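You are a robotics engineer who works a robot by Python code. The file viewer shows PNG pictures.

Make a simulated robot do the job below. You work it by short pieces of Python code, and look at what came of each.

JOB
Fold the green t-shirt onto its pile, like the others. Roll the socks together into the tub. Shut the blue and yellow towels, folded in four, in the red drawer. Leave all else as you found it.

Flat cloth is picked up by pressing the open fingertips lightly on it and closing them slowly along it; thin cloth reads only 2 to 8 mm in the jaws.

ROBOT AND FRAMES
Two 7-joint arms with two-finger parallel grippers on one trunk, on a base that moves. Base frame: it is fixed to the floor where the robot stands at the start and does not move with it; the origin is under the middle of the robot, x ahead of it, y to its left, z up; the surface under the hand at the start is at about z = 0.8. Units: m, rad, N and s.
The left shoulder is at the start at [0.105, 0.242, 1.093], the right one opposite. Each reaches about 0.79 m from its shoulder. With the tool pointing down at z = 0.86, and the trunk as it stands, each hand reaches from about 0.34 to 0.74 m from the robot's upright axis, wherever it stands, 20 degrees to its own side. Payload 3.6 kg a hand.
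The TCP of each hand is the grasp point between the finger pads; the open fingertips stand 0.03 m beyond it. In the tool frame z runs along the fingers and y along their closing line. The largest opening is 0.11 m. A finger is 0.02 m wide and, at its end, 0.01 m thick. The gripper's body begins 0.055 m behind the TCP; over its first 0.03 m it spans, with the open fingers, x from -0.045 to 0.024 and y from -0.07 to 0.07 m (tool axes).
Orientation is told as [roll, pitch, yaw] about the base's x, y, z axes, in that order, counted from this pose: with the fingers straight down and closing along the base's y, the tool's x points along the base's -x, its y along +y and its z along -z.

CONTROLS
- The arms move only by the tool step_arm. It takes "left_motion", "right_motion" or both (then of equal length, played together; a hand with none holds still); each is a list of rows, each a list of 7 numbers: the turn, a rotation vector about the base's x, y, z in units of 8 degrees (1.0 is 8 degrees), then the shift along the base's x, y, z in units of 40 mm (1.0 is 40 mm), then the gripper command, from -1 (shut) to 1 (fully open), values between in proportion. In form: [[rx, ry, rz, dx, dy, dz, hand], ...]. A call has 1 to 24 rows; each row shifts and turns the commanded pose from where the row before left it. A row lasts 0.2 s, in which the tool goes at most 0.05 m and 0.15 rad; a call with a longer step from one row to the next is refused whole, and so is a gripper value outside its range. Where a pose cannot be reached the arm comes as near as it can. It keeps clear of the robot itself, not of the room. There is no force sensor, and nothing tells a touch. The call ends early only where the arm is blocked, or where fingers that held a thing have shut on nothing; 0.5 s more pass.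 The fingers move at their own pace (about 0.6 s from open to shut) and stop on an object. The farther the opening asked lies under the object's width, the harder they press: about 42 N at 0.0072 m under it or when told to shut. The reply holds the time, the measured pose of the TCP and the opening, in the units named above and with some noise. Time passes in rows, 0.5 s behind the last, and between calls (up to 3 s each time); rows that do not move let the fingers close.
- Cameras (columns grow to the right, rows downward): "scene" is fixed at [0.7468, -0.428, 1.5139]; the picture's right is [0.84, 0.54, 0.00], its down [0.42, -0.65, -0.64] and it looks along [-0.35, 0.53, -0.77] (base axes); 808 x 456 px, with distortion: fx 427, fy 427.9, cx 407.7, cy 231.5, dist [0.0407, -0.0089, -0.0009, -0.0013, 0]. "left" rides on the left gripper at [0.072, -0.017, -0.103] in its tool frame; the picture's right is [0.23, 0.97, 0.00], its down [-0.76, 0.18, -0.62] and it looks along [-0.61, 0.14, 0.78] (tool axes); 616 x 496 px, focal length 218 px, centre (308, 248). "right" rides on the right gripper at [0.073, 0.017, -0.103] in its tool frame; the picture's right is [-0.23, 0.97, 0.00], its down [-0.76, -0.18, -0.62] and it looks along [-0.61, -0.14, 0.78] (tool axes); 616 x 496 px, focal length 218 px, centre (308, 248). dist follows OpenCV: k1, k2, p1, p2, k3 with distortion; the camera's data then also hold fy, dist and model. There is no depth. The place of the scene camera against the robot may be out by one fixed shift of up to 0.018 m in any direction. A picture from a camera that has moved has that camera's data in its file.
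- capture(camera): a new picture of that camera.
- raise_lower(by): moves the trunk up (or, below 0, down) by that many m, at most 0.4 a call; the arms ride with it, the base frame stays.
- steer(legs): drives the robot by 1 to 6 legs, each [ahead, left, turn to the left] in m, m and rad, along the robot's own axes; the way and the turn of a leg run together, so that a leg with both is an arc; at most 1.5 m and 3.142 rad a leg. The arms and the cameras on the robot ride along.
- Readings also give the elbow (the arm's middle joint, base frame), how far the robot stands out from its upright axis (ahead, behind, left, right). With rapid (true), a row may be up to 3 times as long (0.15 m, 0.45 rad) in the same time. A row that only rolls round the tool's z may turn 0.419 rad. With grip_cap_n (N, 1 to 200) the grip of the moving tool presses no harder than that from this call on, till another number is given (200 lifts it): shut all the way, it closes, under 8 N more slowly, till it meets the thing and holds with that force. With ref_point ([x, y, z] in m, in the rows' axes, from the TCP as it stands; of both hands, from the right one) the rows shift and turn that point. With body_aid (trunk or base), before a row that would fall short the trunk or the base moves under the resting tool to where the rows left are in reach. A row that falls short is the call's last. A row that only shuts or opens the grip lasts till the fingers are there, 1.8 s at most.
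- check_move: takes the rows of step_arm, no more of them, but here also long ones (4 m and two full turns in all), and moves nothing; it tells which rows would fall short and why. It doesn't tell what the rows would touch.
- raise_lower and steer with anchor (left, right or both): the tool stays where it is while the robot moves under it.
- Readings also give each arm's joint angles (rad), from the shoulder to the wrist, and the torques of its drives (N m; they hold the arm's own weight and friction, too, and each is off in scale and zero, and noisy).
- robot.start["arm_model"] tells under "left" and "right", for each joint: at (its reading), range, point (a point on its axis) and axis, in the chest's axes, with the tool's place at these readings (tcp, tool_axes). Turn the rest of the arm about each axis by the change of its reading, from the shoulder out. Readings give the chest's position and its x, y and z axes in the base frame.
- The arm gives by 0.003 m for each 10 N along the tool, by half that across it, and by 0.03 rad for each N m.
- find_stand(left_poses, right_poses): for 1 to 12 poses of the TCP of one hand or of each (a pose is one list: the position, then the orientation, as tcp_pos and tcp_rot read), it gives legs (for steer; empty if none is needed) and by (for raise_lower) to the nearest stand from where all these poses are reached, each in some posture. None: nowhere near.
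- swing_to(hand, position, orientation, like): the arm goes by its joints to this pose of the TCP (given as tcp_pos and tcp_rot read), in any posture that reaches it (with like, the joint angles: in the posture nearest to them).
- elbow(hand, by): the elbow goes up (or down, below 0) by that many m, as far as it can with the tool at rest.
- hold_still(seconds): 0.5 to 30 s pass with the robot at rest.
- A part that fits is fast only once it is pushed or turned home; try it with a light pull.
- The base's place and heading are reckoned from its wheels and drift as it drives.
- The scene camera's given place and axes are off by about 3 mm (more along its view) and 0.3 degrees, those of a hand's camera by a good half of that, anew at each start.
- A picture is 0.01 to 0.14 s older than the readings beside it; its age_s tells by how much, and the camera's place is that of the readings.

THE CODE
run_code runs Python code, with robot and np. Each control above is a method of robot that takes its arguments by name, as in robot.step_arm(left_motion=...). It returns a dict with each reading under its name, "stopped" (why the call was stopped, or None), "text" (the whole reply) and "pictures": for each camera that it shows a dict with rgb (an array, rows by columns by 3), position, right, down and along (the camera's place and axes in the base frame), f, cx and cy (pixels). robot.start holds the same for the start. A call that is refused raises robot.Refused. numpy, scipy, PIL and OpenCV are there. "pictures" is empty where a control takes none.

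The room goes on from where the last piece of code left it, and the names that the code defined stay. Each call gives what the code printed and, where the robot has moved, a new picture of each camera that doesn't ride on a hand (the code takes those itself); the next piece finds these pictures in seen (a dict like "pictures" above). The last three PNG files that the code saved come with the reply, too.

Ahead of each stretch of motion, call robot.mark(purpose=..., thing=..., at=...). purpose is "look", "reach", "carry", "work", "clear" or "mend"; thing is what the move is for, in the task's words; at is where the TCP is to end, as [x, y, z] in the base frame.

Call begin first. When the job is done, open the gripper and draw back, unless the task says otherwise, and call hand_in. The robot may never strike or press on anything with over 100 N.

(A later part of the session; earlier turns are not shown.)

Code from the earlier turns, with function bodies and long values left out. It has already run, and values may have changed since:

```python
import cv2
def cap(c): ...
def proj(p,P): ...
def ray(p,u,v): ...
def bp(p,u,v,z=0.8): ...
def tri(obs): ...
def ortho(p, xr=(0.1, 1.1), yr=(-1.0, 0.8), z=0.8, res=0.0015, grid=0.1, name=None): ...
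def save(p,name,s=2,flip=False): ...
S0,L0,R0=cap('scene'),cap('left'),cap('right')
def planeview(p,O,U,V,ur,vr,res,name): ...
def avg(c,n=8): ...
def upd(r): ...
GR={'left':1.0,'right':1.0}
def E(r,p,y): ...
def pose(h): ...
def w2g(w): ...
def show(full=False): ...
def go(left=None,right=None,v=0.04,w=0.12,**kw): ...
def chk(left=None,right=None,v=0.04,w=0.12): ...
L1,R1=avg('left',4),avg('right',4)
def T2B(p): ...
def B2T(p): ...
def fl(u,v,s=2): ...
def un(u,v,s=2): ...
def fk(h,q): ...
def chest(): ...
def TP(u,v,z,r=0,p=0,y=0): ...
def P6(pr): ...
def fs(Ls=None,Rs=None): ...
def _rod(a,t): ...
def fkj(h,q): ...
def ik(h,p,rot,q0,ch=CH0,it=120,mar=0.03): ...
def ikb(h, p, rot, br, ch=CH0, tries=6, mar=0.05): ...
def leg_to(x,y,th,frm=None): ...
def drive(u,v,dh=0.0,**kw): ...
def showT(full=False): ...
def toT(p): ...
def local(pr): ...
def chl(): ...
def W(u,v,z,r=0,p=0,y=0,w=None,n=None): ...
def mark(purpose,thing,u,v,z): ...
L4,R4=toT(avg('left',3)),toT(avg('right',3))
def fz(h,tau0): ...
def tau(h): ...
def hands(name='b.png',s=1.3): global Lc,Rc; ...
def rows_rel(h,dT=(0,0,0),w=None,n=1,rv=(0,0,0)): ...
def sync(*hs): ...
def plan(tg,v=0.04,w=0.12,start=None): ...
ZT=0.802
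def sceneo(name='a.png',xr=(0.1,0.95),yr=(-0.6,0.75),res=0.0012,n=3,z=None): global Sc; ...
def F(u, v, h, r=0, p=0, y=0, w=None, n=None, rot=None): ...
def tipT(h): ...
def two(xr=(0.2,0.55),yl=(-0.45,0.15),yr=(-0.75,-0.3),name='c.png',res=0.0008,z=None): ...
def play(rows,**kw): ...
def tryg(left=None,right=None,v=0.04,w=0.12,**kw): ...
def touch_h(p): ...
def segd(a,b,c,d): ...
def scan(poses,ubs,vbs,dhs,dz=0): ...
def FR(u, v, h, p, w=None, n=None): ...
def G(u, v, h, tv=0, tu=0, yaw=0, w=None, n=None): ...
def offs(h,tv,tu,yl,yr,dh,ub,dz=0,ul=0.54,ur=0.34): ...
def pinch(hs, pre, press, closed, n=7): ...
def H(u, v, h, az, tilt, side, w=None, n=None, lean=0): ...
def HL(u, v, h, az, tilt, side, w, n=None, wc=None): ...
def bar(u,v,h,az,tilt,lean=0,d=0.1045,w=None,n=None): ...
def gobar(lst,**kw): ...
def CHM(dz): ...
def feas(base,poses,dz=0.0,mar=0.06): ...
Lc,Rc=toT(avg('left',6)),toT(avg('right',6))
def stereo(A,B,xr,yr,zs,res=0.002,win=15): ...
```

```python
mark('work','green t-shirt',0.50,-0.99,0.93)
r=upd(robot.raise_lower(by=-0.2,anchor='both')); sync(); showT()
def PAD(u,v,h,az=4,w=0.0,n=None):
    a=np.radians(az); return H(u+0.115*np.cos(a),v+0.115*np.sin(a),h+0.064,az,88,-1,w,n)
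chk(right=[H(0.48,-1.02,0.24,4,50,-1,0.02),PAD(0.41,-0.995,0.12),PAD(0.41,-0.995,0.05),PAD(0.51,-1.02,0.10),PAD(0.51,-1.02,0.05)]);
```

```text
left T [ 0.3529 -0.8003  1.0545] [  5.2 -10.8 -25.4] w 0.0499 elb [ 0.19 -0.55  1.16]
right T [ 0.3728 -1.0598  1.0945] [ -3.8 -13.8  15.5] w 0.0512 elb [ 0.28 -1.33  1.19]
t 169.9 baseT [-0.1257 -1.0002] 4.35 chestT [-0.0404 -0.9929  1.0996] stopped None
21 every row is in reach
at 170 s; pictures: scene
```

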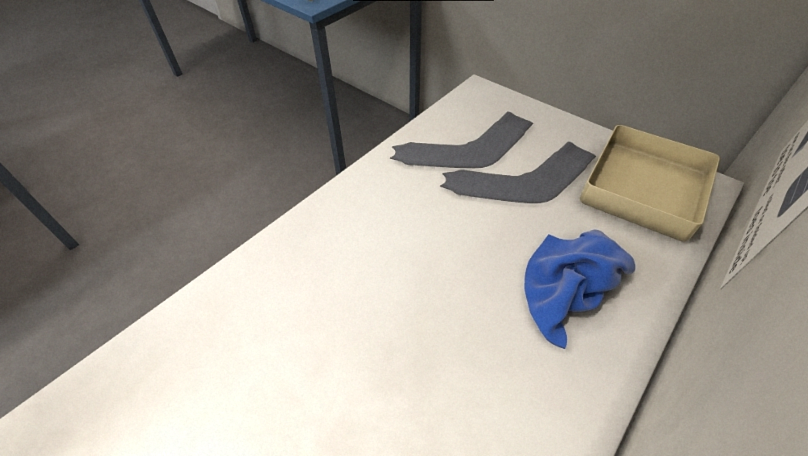

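```python
Lb=toT(avg('left',4))
tryg(right=[H(0.48,-1.02,0.24,4,50,-1,0.02),PAD(0.41,-0.995,0.11)],w=0.145); showT()
t0={h:tau(h) for h in GR}
go(right=[PAD(0.41,-0.995,0.065,n=4)]); print(fz('right',t0['right']),tipT('right')); hands('a.png')
go(right=[PAD(0.41,-0.995,0.052,n=2)]); print(fz('right',t0['right']),tipT('right')); showT(); hands()
```

```text
left T [ 0.3533 -0.8004  1.0539] [  5.2 -10.7 -25.4] w 0.0499 elb [ 0.19 -0.55  1.16]
right T [ 0.4951 -0.9887  0.9784] [-87.9   0.   93.9] w 0.0 elb [ 0.29 -1.29  0.99]
t 173.6 baseT [-0.1256 -1.0002] 4.35 chestT [-0.0397 -0.9928  1.0981] stopped None
[ 1.4785  0.9742 -0.1608] [ 0.5245 -0.9875  0.1281]
[1.4643 1.0157 0.3502] [ 0.5243 -0.987   0.1158]
left T [ 0.3534 -0.8005  1.0537] [  5.2 -10.7 -25.4] w 0.0499 elb [ 0.19 -0.55  1.16]
right T [ 0.4944 -0.9891  0.921 ] [-87.8   0.   94. ] w 0.0 elb [ 0.28 -1.29  0.97]
t 175.6 baseT [-0.1256 -1.0002] 4.35 chestT [-0.0401 -0.9929  1.0992] stopped None
at 176 s; pictures: scene, a.png, b.png
```

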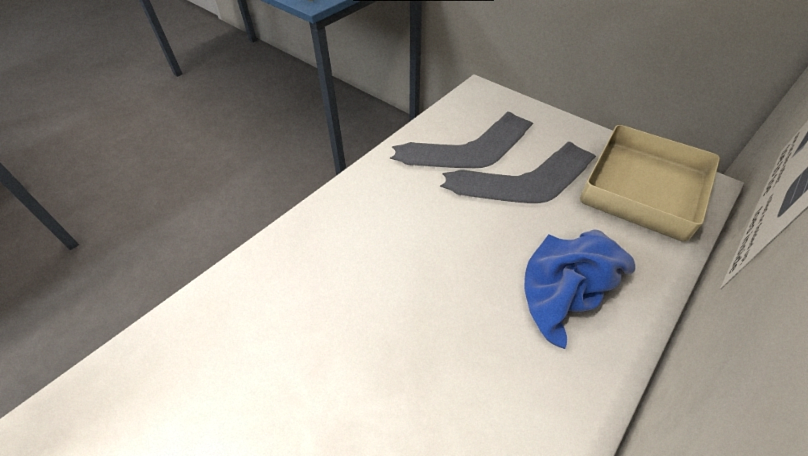

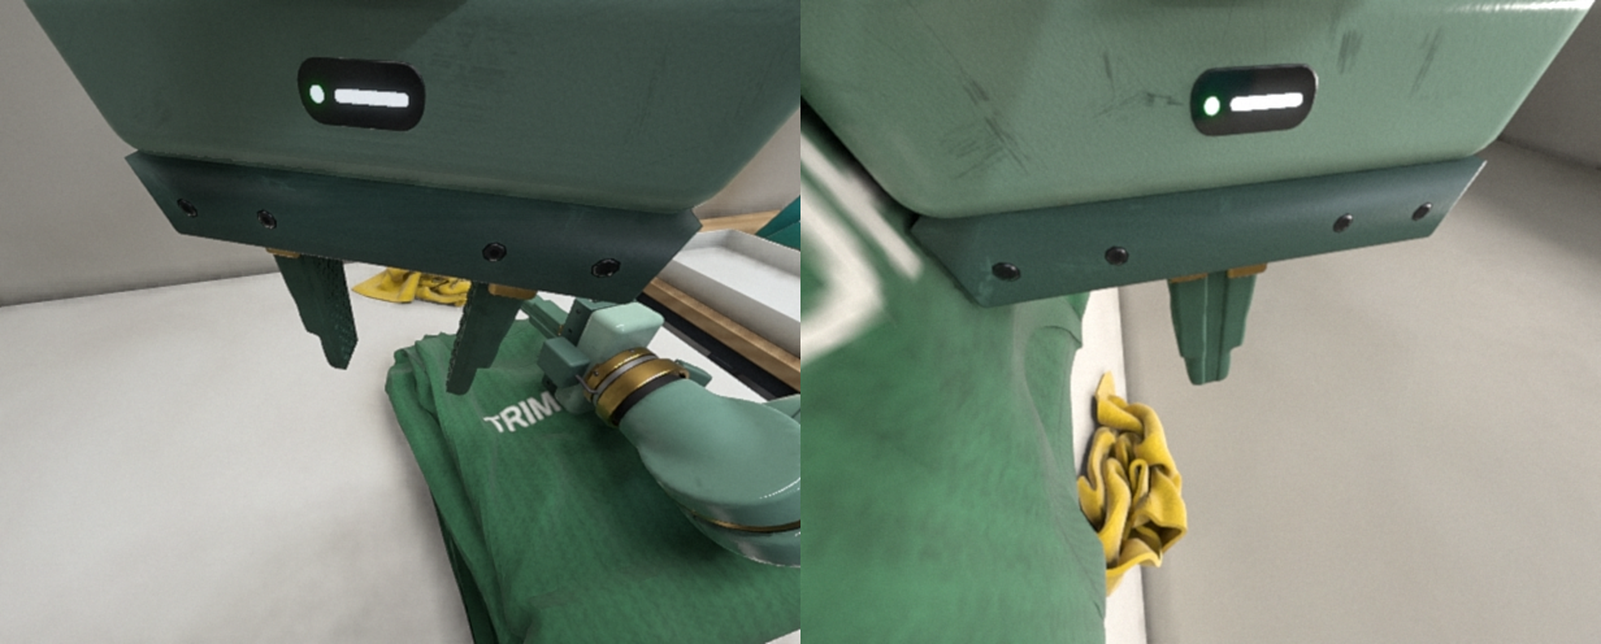

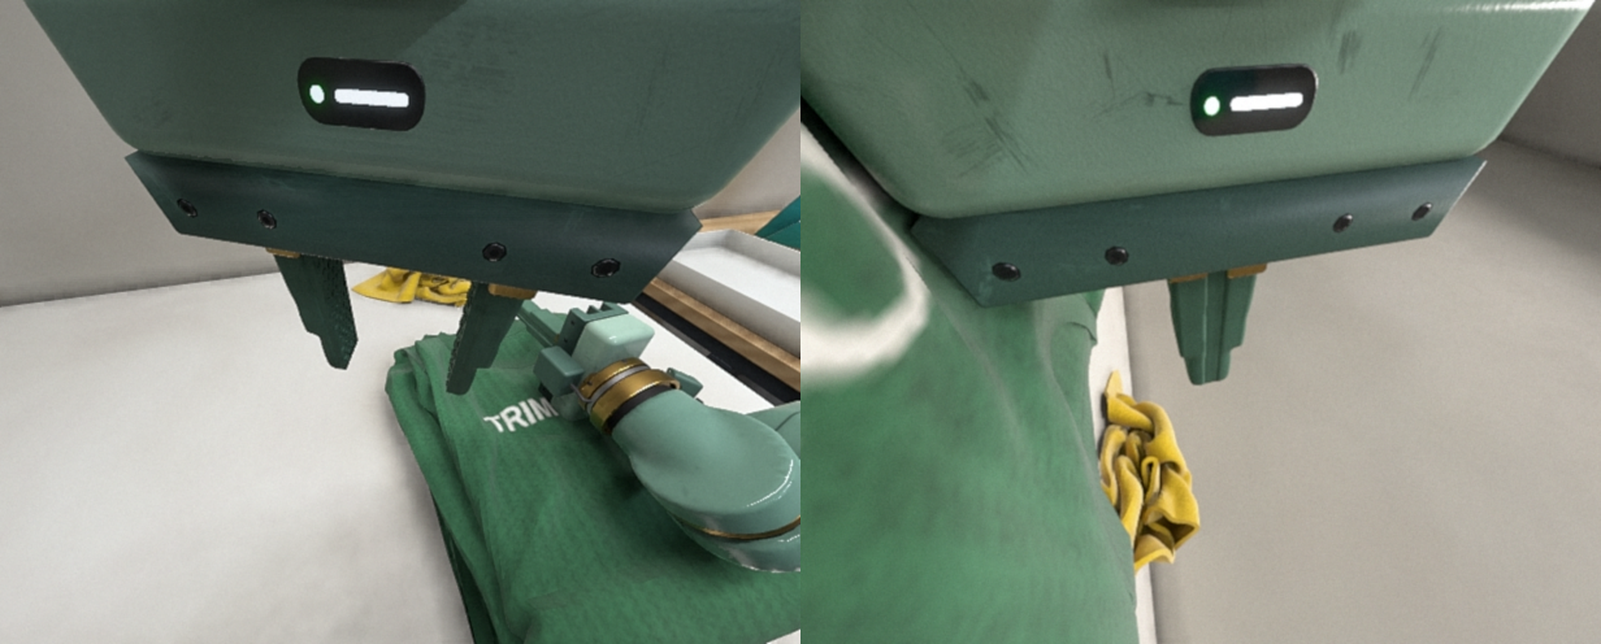

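```python
for hh in (0.040,0.034):
    go(right=[PAD(0.41,-0.995,hh,n=2)]); f=fz('right',t0['right']); print(hh,f,tipT('right'))
    if f[2]>6: break
hands('a.png')
tryg(right=[PAD(0.43,-1.0,0.10),PAD(0.51,-1.03,0.11)],v=0.03); hands()
save(np.hstack([Lb['rgb'][::-1,::-1][220:420,280:560],Lc['rgb'][::-1,::-1][220:420,280:560]]),'c.png',3)
```

```text
0.04 [2.4375 1.1181 2.2031] [ 0.5246 -0.9866  0.1037]
0.034 [2.8761 0.7716 6.5853] [ 0.5246 -0.9869  0.0997]
at 179 s; pictures: scene, a.png, b.png, c.png
```

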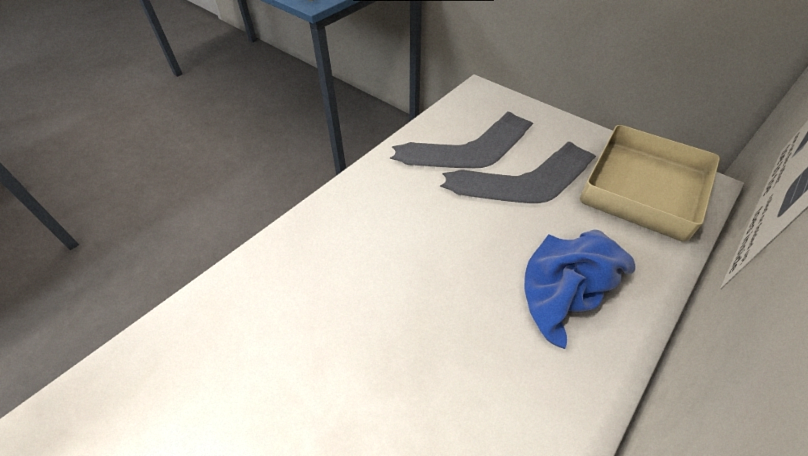

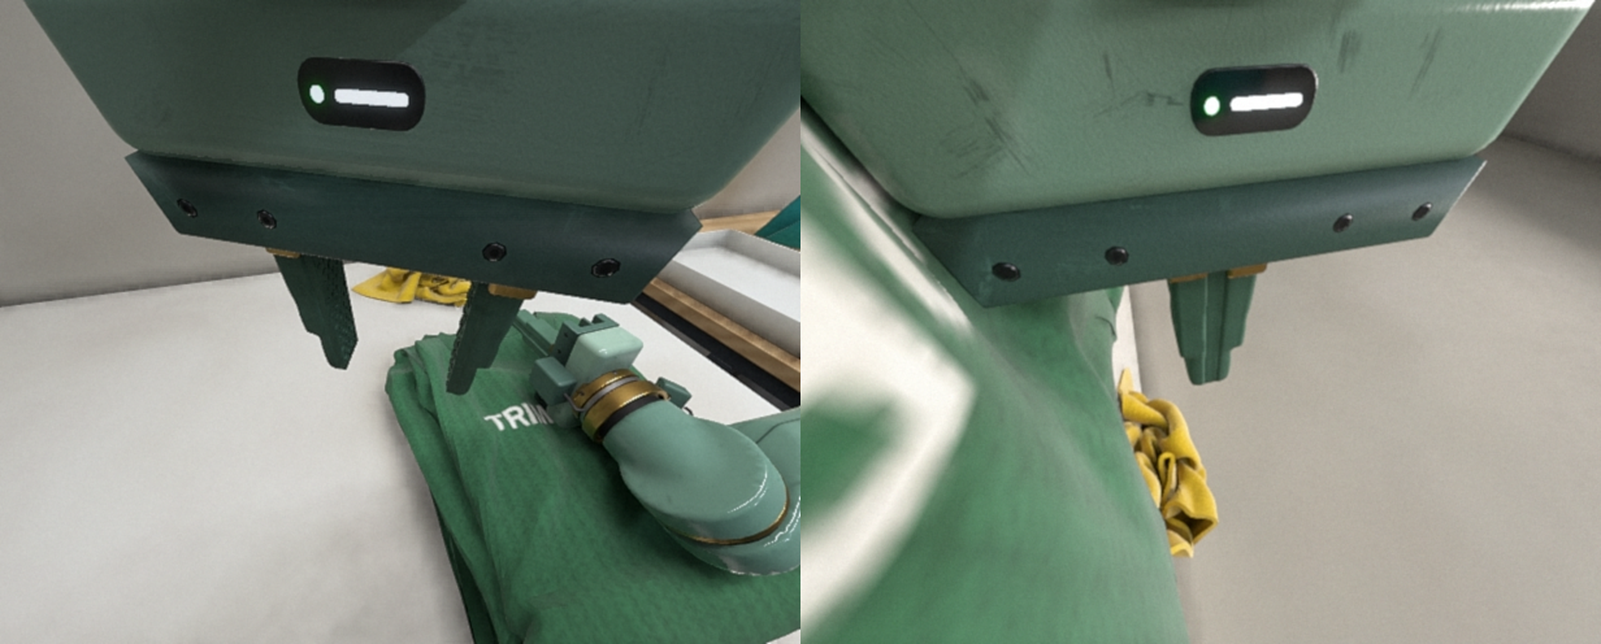

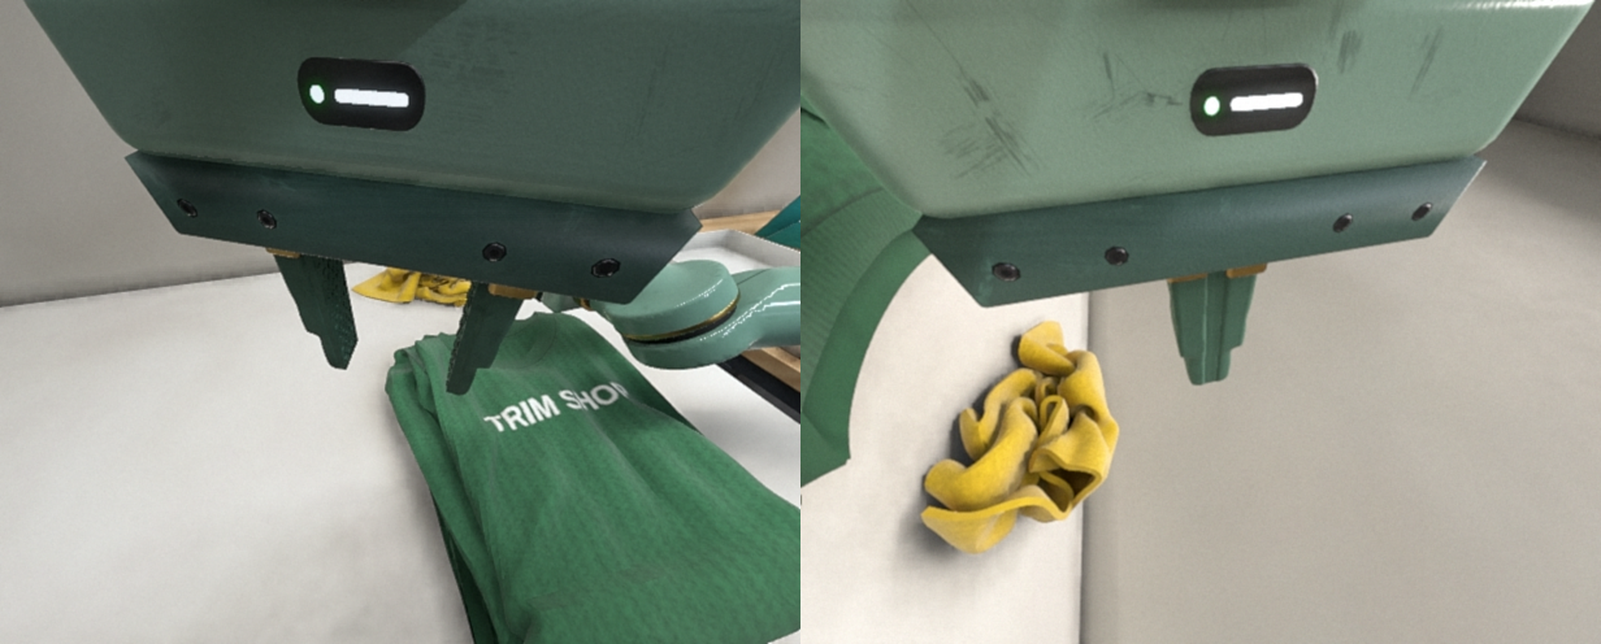

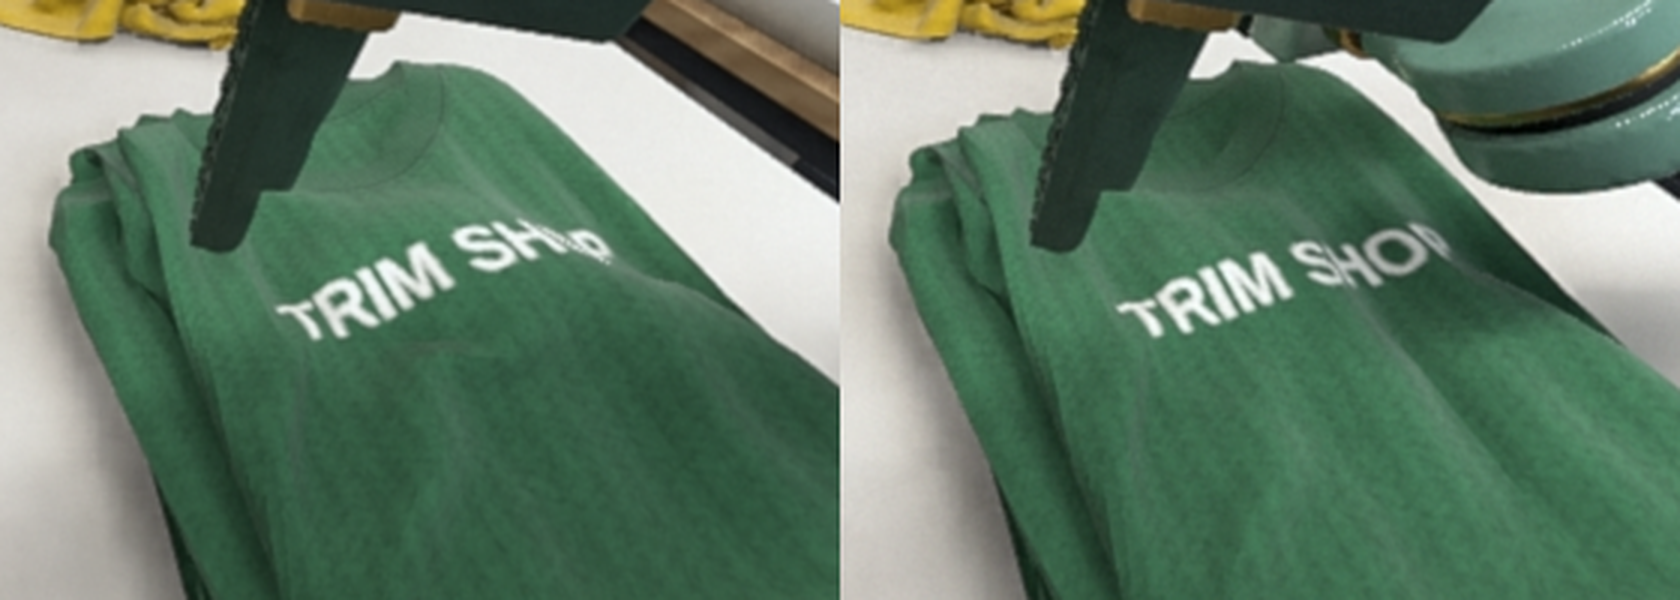

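```python
mark('work','green t-shirt',0.60,-1.04,0.905)
t0={h:tau(h) for h in GR}
tryg(right=[PAD(0.52,-1.045,0.10,n=1),PAD(0.52,-1.045,0.036,n=4),(None,None,None,1)],v=0.03); print(fz('right',t0['right']),tipT('right'))
mark('work','green t-shirt',0.54,-0.96,0.905)
tryg(right=[PAD(0.51,-1.035,0.085),PAD(0.455,-0.965,0.09),PAD(0.455,-0.965,0.036,n=4),(None,None,None,1)],v=0.03); print(fz('right',t0['right']),tipT('right'))
mark('work','green t-shirt',0.43,-1.02,0.905)
tryg(right=[PAD(0.44,-0.975,0.085),PAD(0.355,-1.03,0.09),PAD(0.355,-1.03,0.036,n=4),(None,None,None,1)],v=0.03); print(fz('right',t0['right']),tipT('right'))
showT(); hands()
```

```text
[ 0.3862 -1.027   3.3488] [ 0.6346 -1.0369  0.1006]
[5.2327 0.4603 3.0302] [ 0.5695 -0.9569  0.1001]
[13.3487  4.4993  3.0994] [ 0.4696 -1.0219  0.1006]
left T [ 0.3531 -0.8006  1.0537] [  5.2 -10.7 -25.4] w 0.0499 elb [ 0.19 -0.55  1.16]
right T [ 0.4397 -1.024   0.9058] [-87.7   0.1  94.1] w 0.0 elb [ 0.26 -1.32  0.94]
t 185.6 baseT [-0.1256 -1.0002] 4.35 chestT [-0.04   -0.9927  1.0978] stopped None
at 186 s; pictures: scene, b.png
```

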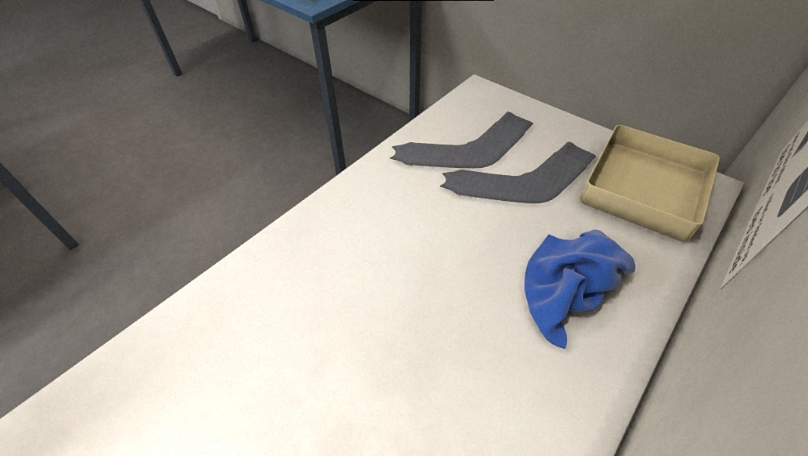

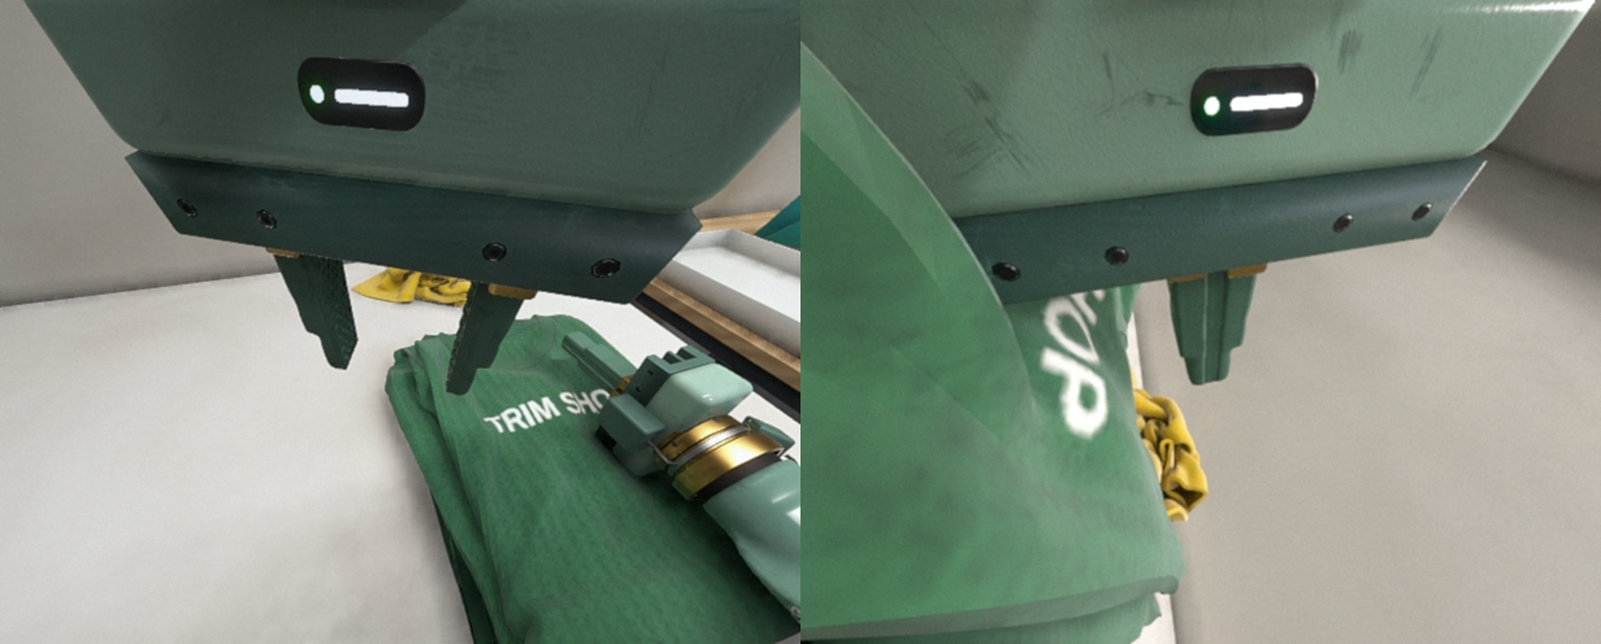

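```python
mark('work','green t-shirt',0.47,-0.82,0.862)
tryg(left=[G(0.455,-0.76,0.09,0,0,-75,w=0.045),G(0.468,-0.775,0.027,0,0,-86,w=0.045),G(0.465,-0.826,0.029,0,0,-86,w=0.045,n=4)],w=0.145); hands('a.png')
mark('clear','green t-shirt',0.38,-1.0,1.08)
tryg(left=[G(0.466,-0.80,0.04,0,0,-86,n=1),G(0.43,-0.78,0.13,0,5,-60),G(0.36,-0.78,0.22,0,12,-25,w=0.05)],right=[PAD(0.355,-1.03,0.07,n=1),H(0.46,-1.04,0.22,4,55,-1,0.02),G(0.40,-1.05,0.24,0,14,20,w=0.05)],w=0.145); showT()
hands(s=1.5); two(xr=(0.15,0.75),yl=(-1.2,-0.7),yr=(-1.2,-0.7),z=0.855,res=0.0008)
```

```text
left T [ 0.3544 -0.7793  1.0522] [  4.8 -10.8 -25.3] w 0.0499 elb [ 0.18 -0.54  1.16]
right T [ 0.3931 -1.0494  1.0732] [ -4.8 -13.   20.3] w 0.0499 elb [ 0.28 -1.32  1.18]
t 193.3 baseT [-0.1256 -1.0002] 4.35 chestT [-0.0398 -0.9924  1.0978] stopped None
at 193 s; pictures: scene, a.png, b.png, c.png
```

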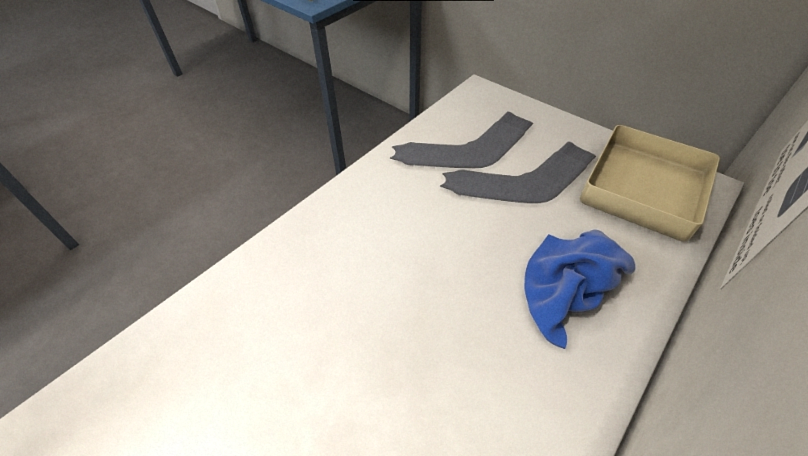

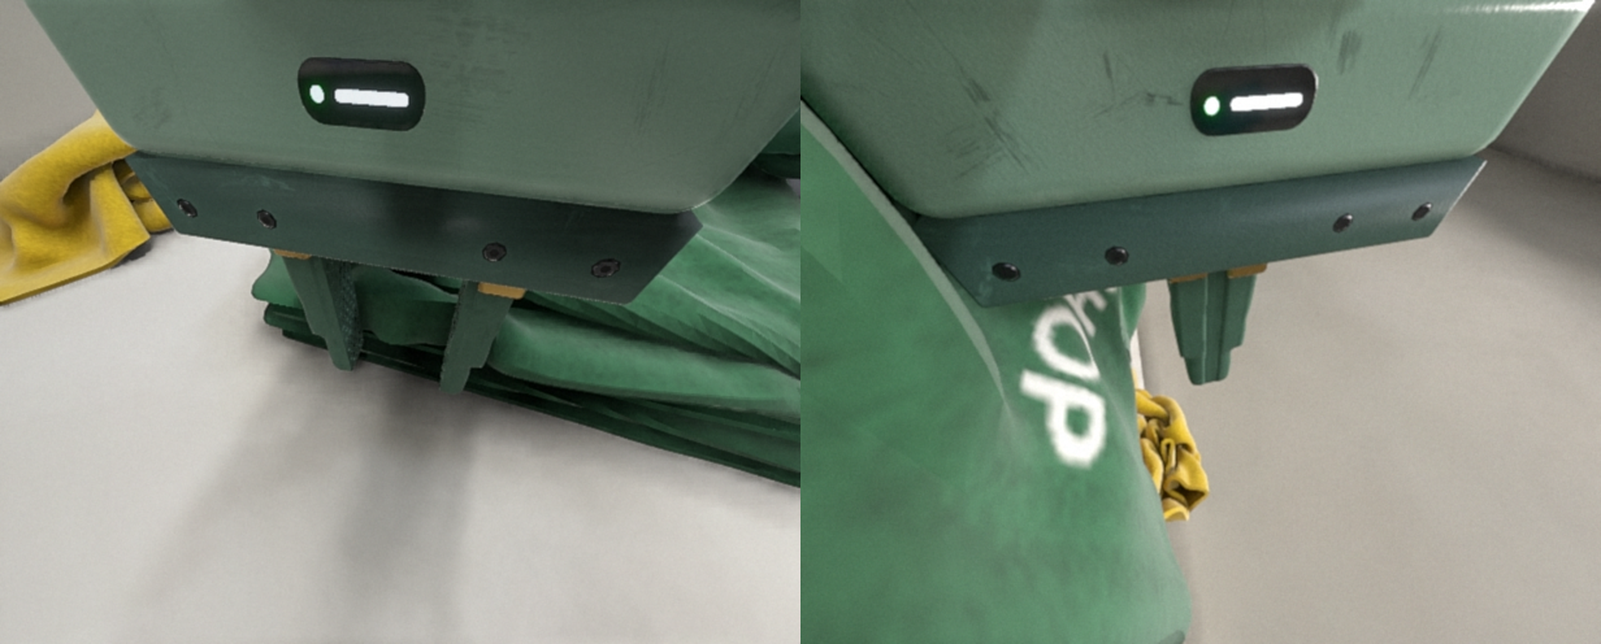

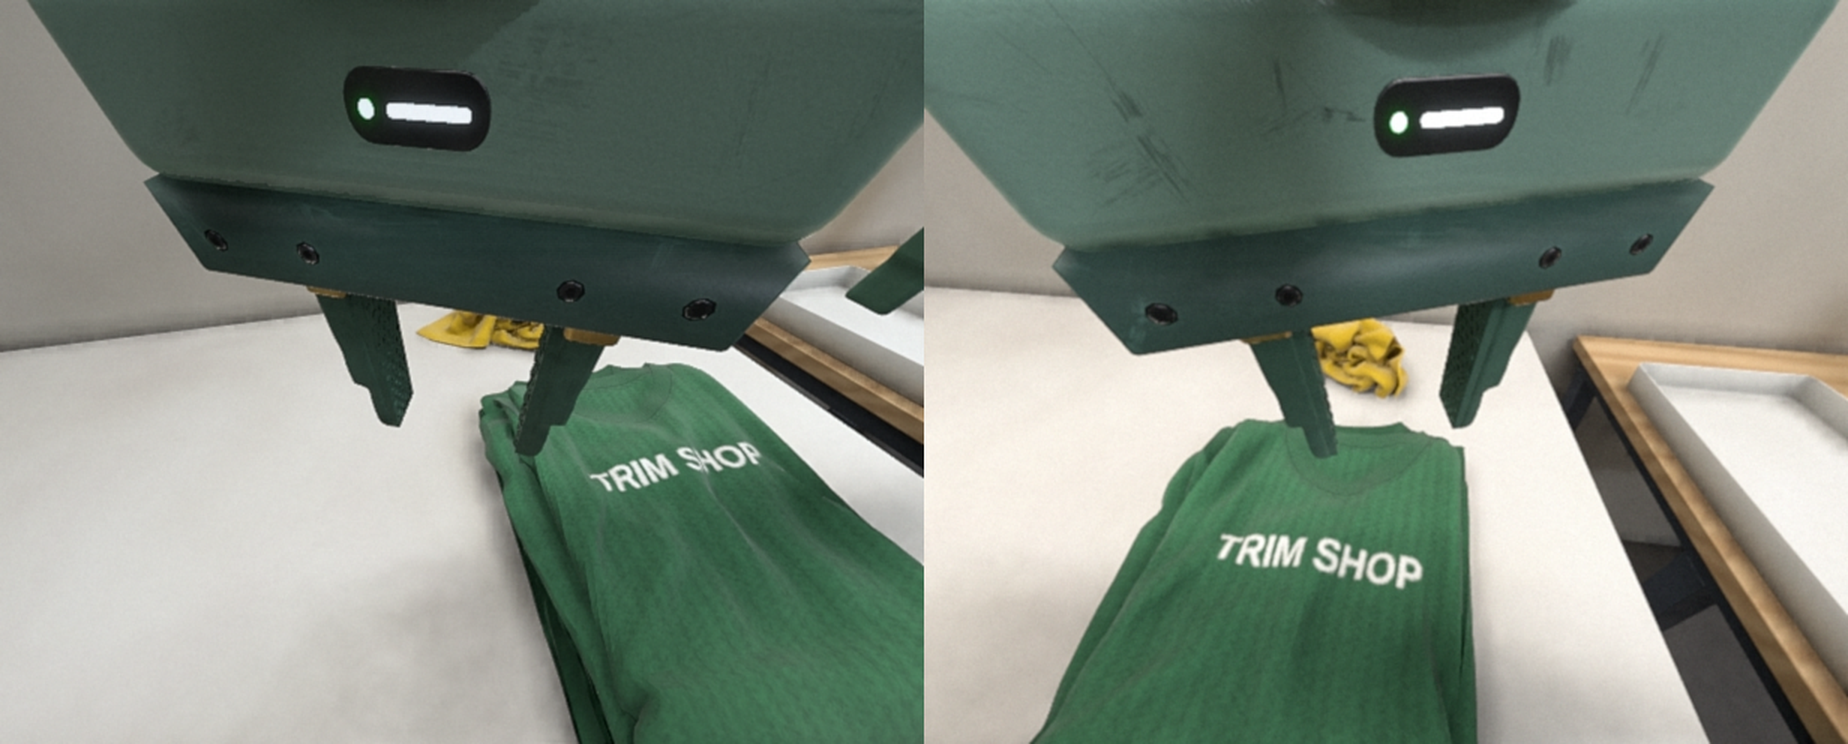

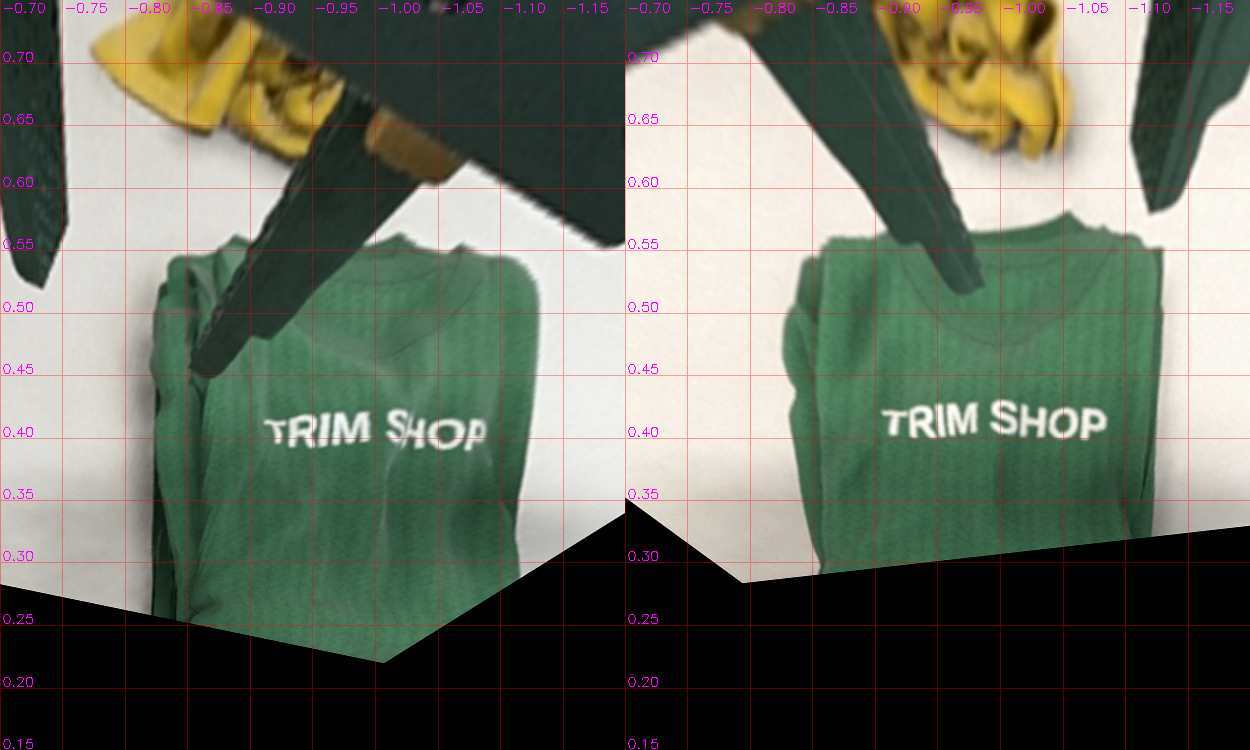

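```python
def enh(im,g=2.5,off=20): return np.clip((im.astype(float)-off)*g,0,255).astype(np.uint8)
L0T,L1T=toT(L0),toT(L1)
a=ortho(L0T,xr=(0.15,0.65),yr=(0.2,0.7),z=ZT,res=0.0006,grid=0); save(enh(a,2.2),'a.png',1)
save(enh(L1['rgb'][::-1,::-1][400:496,0:150],2.5),'b.png',7)
sceneo('c.png',xr=(0.1,0.95),yr=(-0.05,0.8),res=0.0008,n=8);
```

```text
at 193 s; pictures: a.png, b.png, c.png
```

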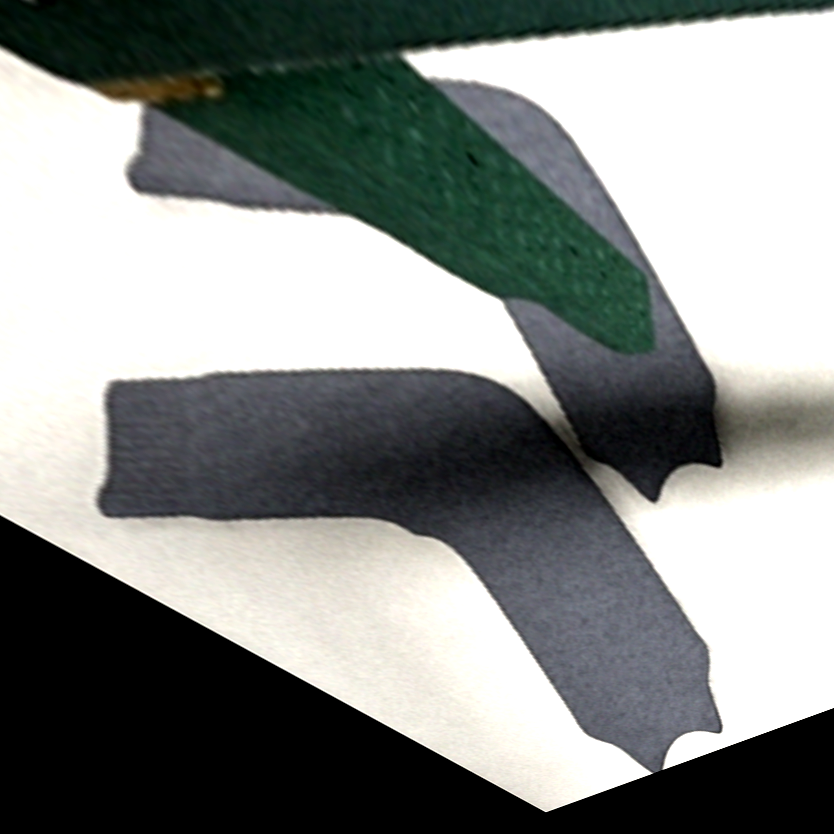

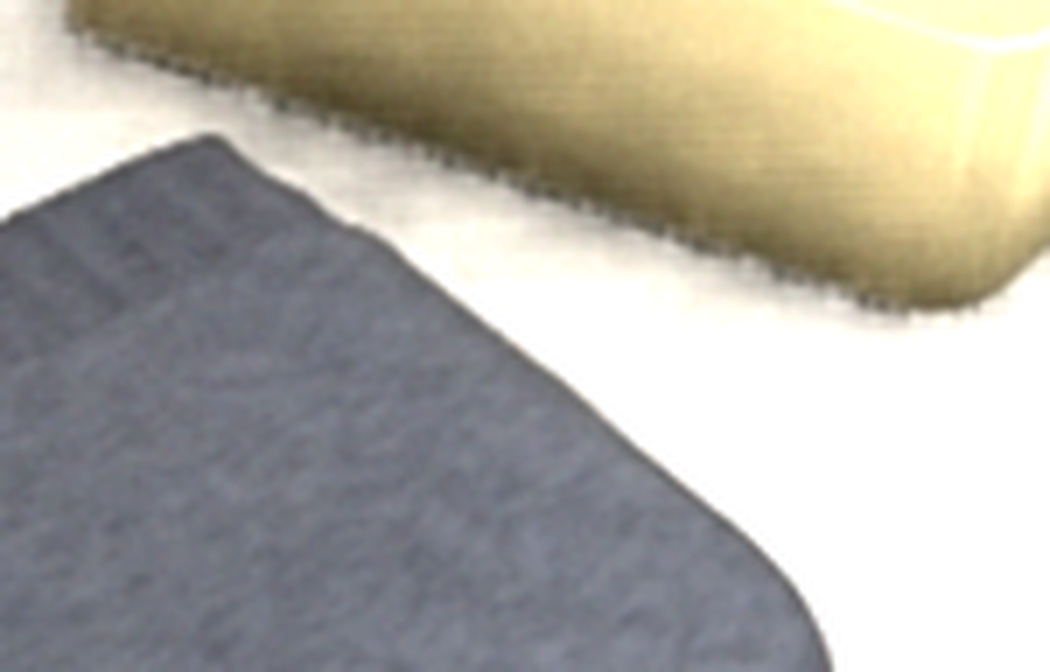

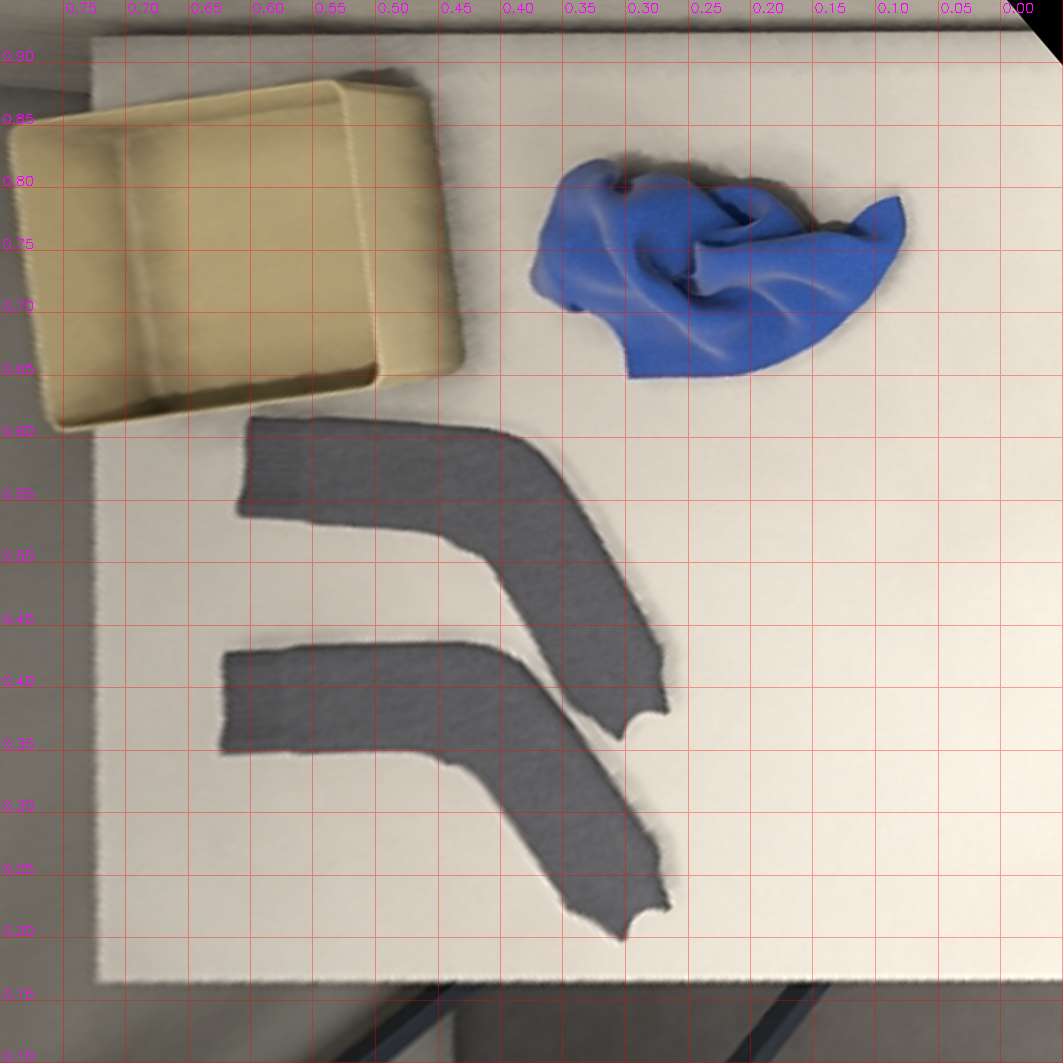

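```python
for n,uv,z in[('leg2 foot',(414,118),0),('wall-floor',(270,47),0),('wall-floor',(405,112),0),('leg3 foot',(178,75),0),('leg4 foot',(253,41),0),('leg far right',(72,247),0)]:
    print(n,bp(Sc,*uv,z=z))
for z in(0.7,0.75,0.8,0.85,0.9): print('corner',z,bp(Sc,312,17,z=z),bp(Sc,360,2,z=z),bp(Sc,268,1,z=z))
save(Sc['rgb'][0:200,120:520],'a.png',3)
print('handle',[bp(L4,*fl(u,v,1.3),z=0.73) for u,v in((75,240),(112,288),(150,278),(103,234))])
save(L4['rgb'][::-1,::-1][140:300,0:200],'b.png',5)
```

```text
leg2 foot [-0.5356  1.3036  0.    ]
wall-floor [-1.8237  1.2855  0.    ]
wall-floor [-0.6139  1.3148  0.    ]
leg3 foot [-1.979   0.6727  0.    ]
leg4 foot [-1.9802  1.2609 -0.    ]
leg far right [-1.0804 -0.388   0.    ]
corner 0.7 [-0.6791  0.8016  0.7   ] [-0.6262  1.032   0.7   ] [-0.9321  0.7785  0.7   ]
corner 0.75 [-0.5889  0.7313  0.75  ] [-0.5393  0.9476  0.75  ] [-0.8264  0.7097  0.75  ]
corner 0.8 [-0.4988  0.661   0.8   ] [-0.4524  0.8631  0.8   ] [-0.7207  0.6408  0.8   ]
corner 0.85 [-0.4086  0.5907  0.85  ] [-0.3655  0.7787  0.85  ] [-0.615   0.5719  0.85  ]
corner 0.9 [-0.3185  0.5205  0.9   ] [-0.2786  0.6943  0.9   ] [-0.5093  0.5031  0.9   ]
handle [array([0.1214, 0.3984, 0.73  ]), array([0.1153, 0.2478, 0.73  ]), array([0.152 , 0.2298, 0.73  ]), array([0.1518, 0.3831, 0.73  ])]
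at 193 s; pictures: a.png, b.png
```

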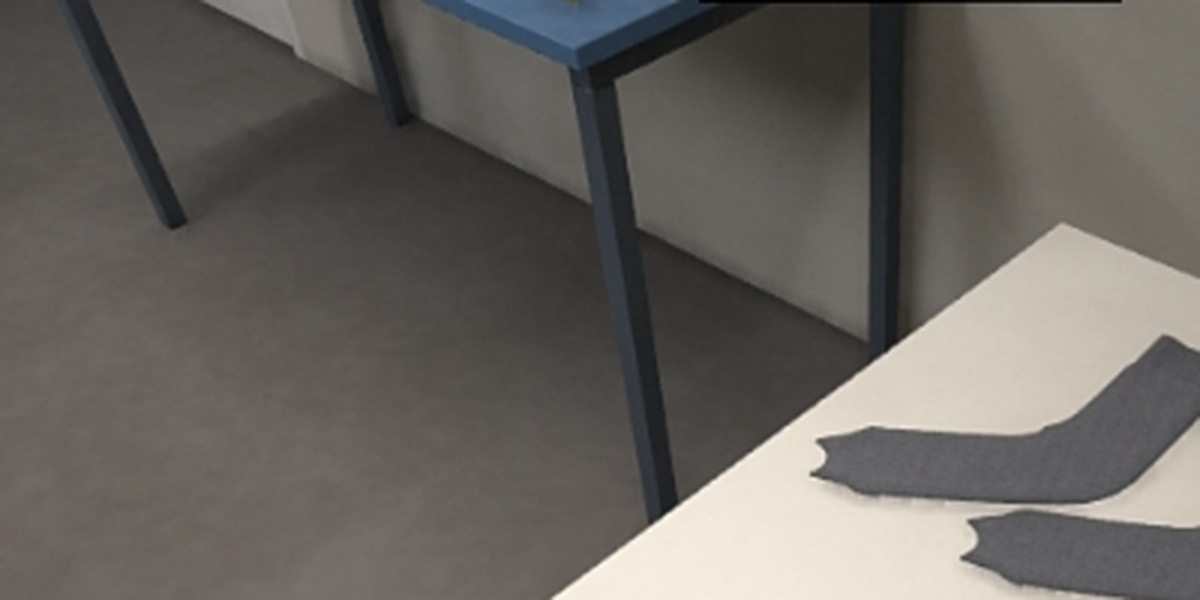

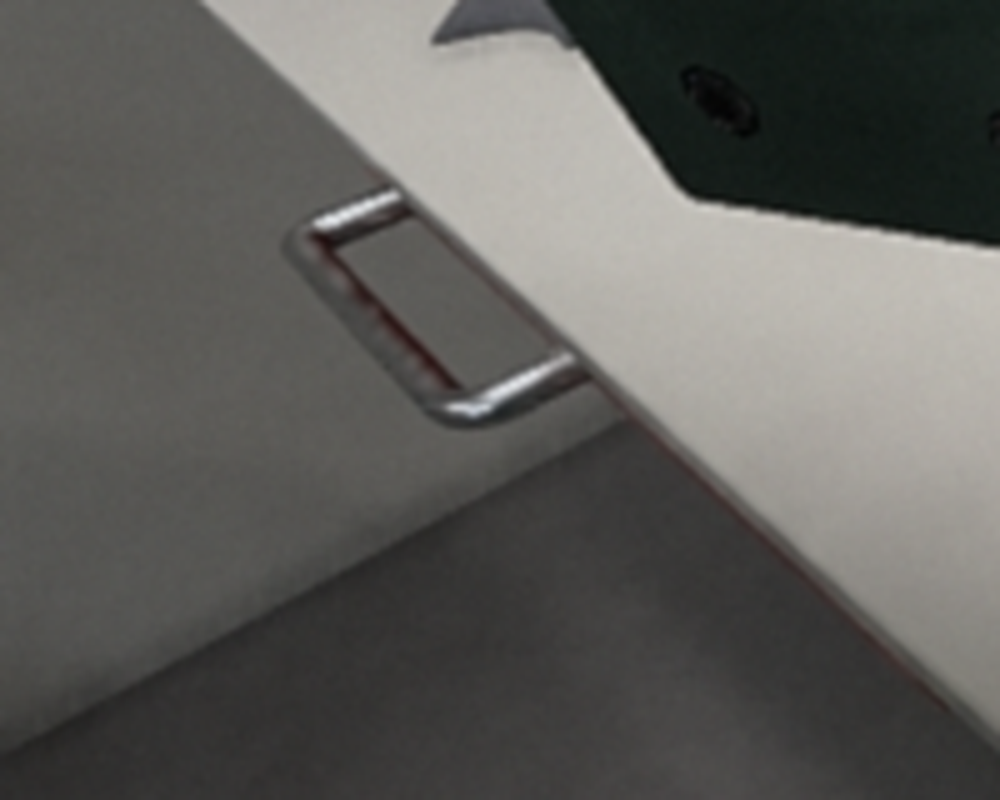

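```python
mark('reach','socks',0.48,0.45,0.9)
drive(-0.15,0.35,0); sync(); showT()
hands(); two(xr=(0.1,0.9),yl=(0.1,0.8),yr=(0.05,0.75),res=0.001)
```

```text
left T [0.3544 0.5742 1.0521] [  4.9 -10.8 -30.8] w 0.0499 elb [0.2  0.83 1.16]
right T [0.3684 0.3019 1.0733] [ -4.9 -13.1  15.1] w 0.0499 elb [0.23 0.04 1.18]
t 200.8 baseT [-0.1398  0.4018] -0.97 chestT [-0.0576  0.3991  1.0981] stopped None
at 201 s; pictures: scene, b.png, c.png
```

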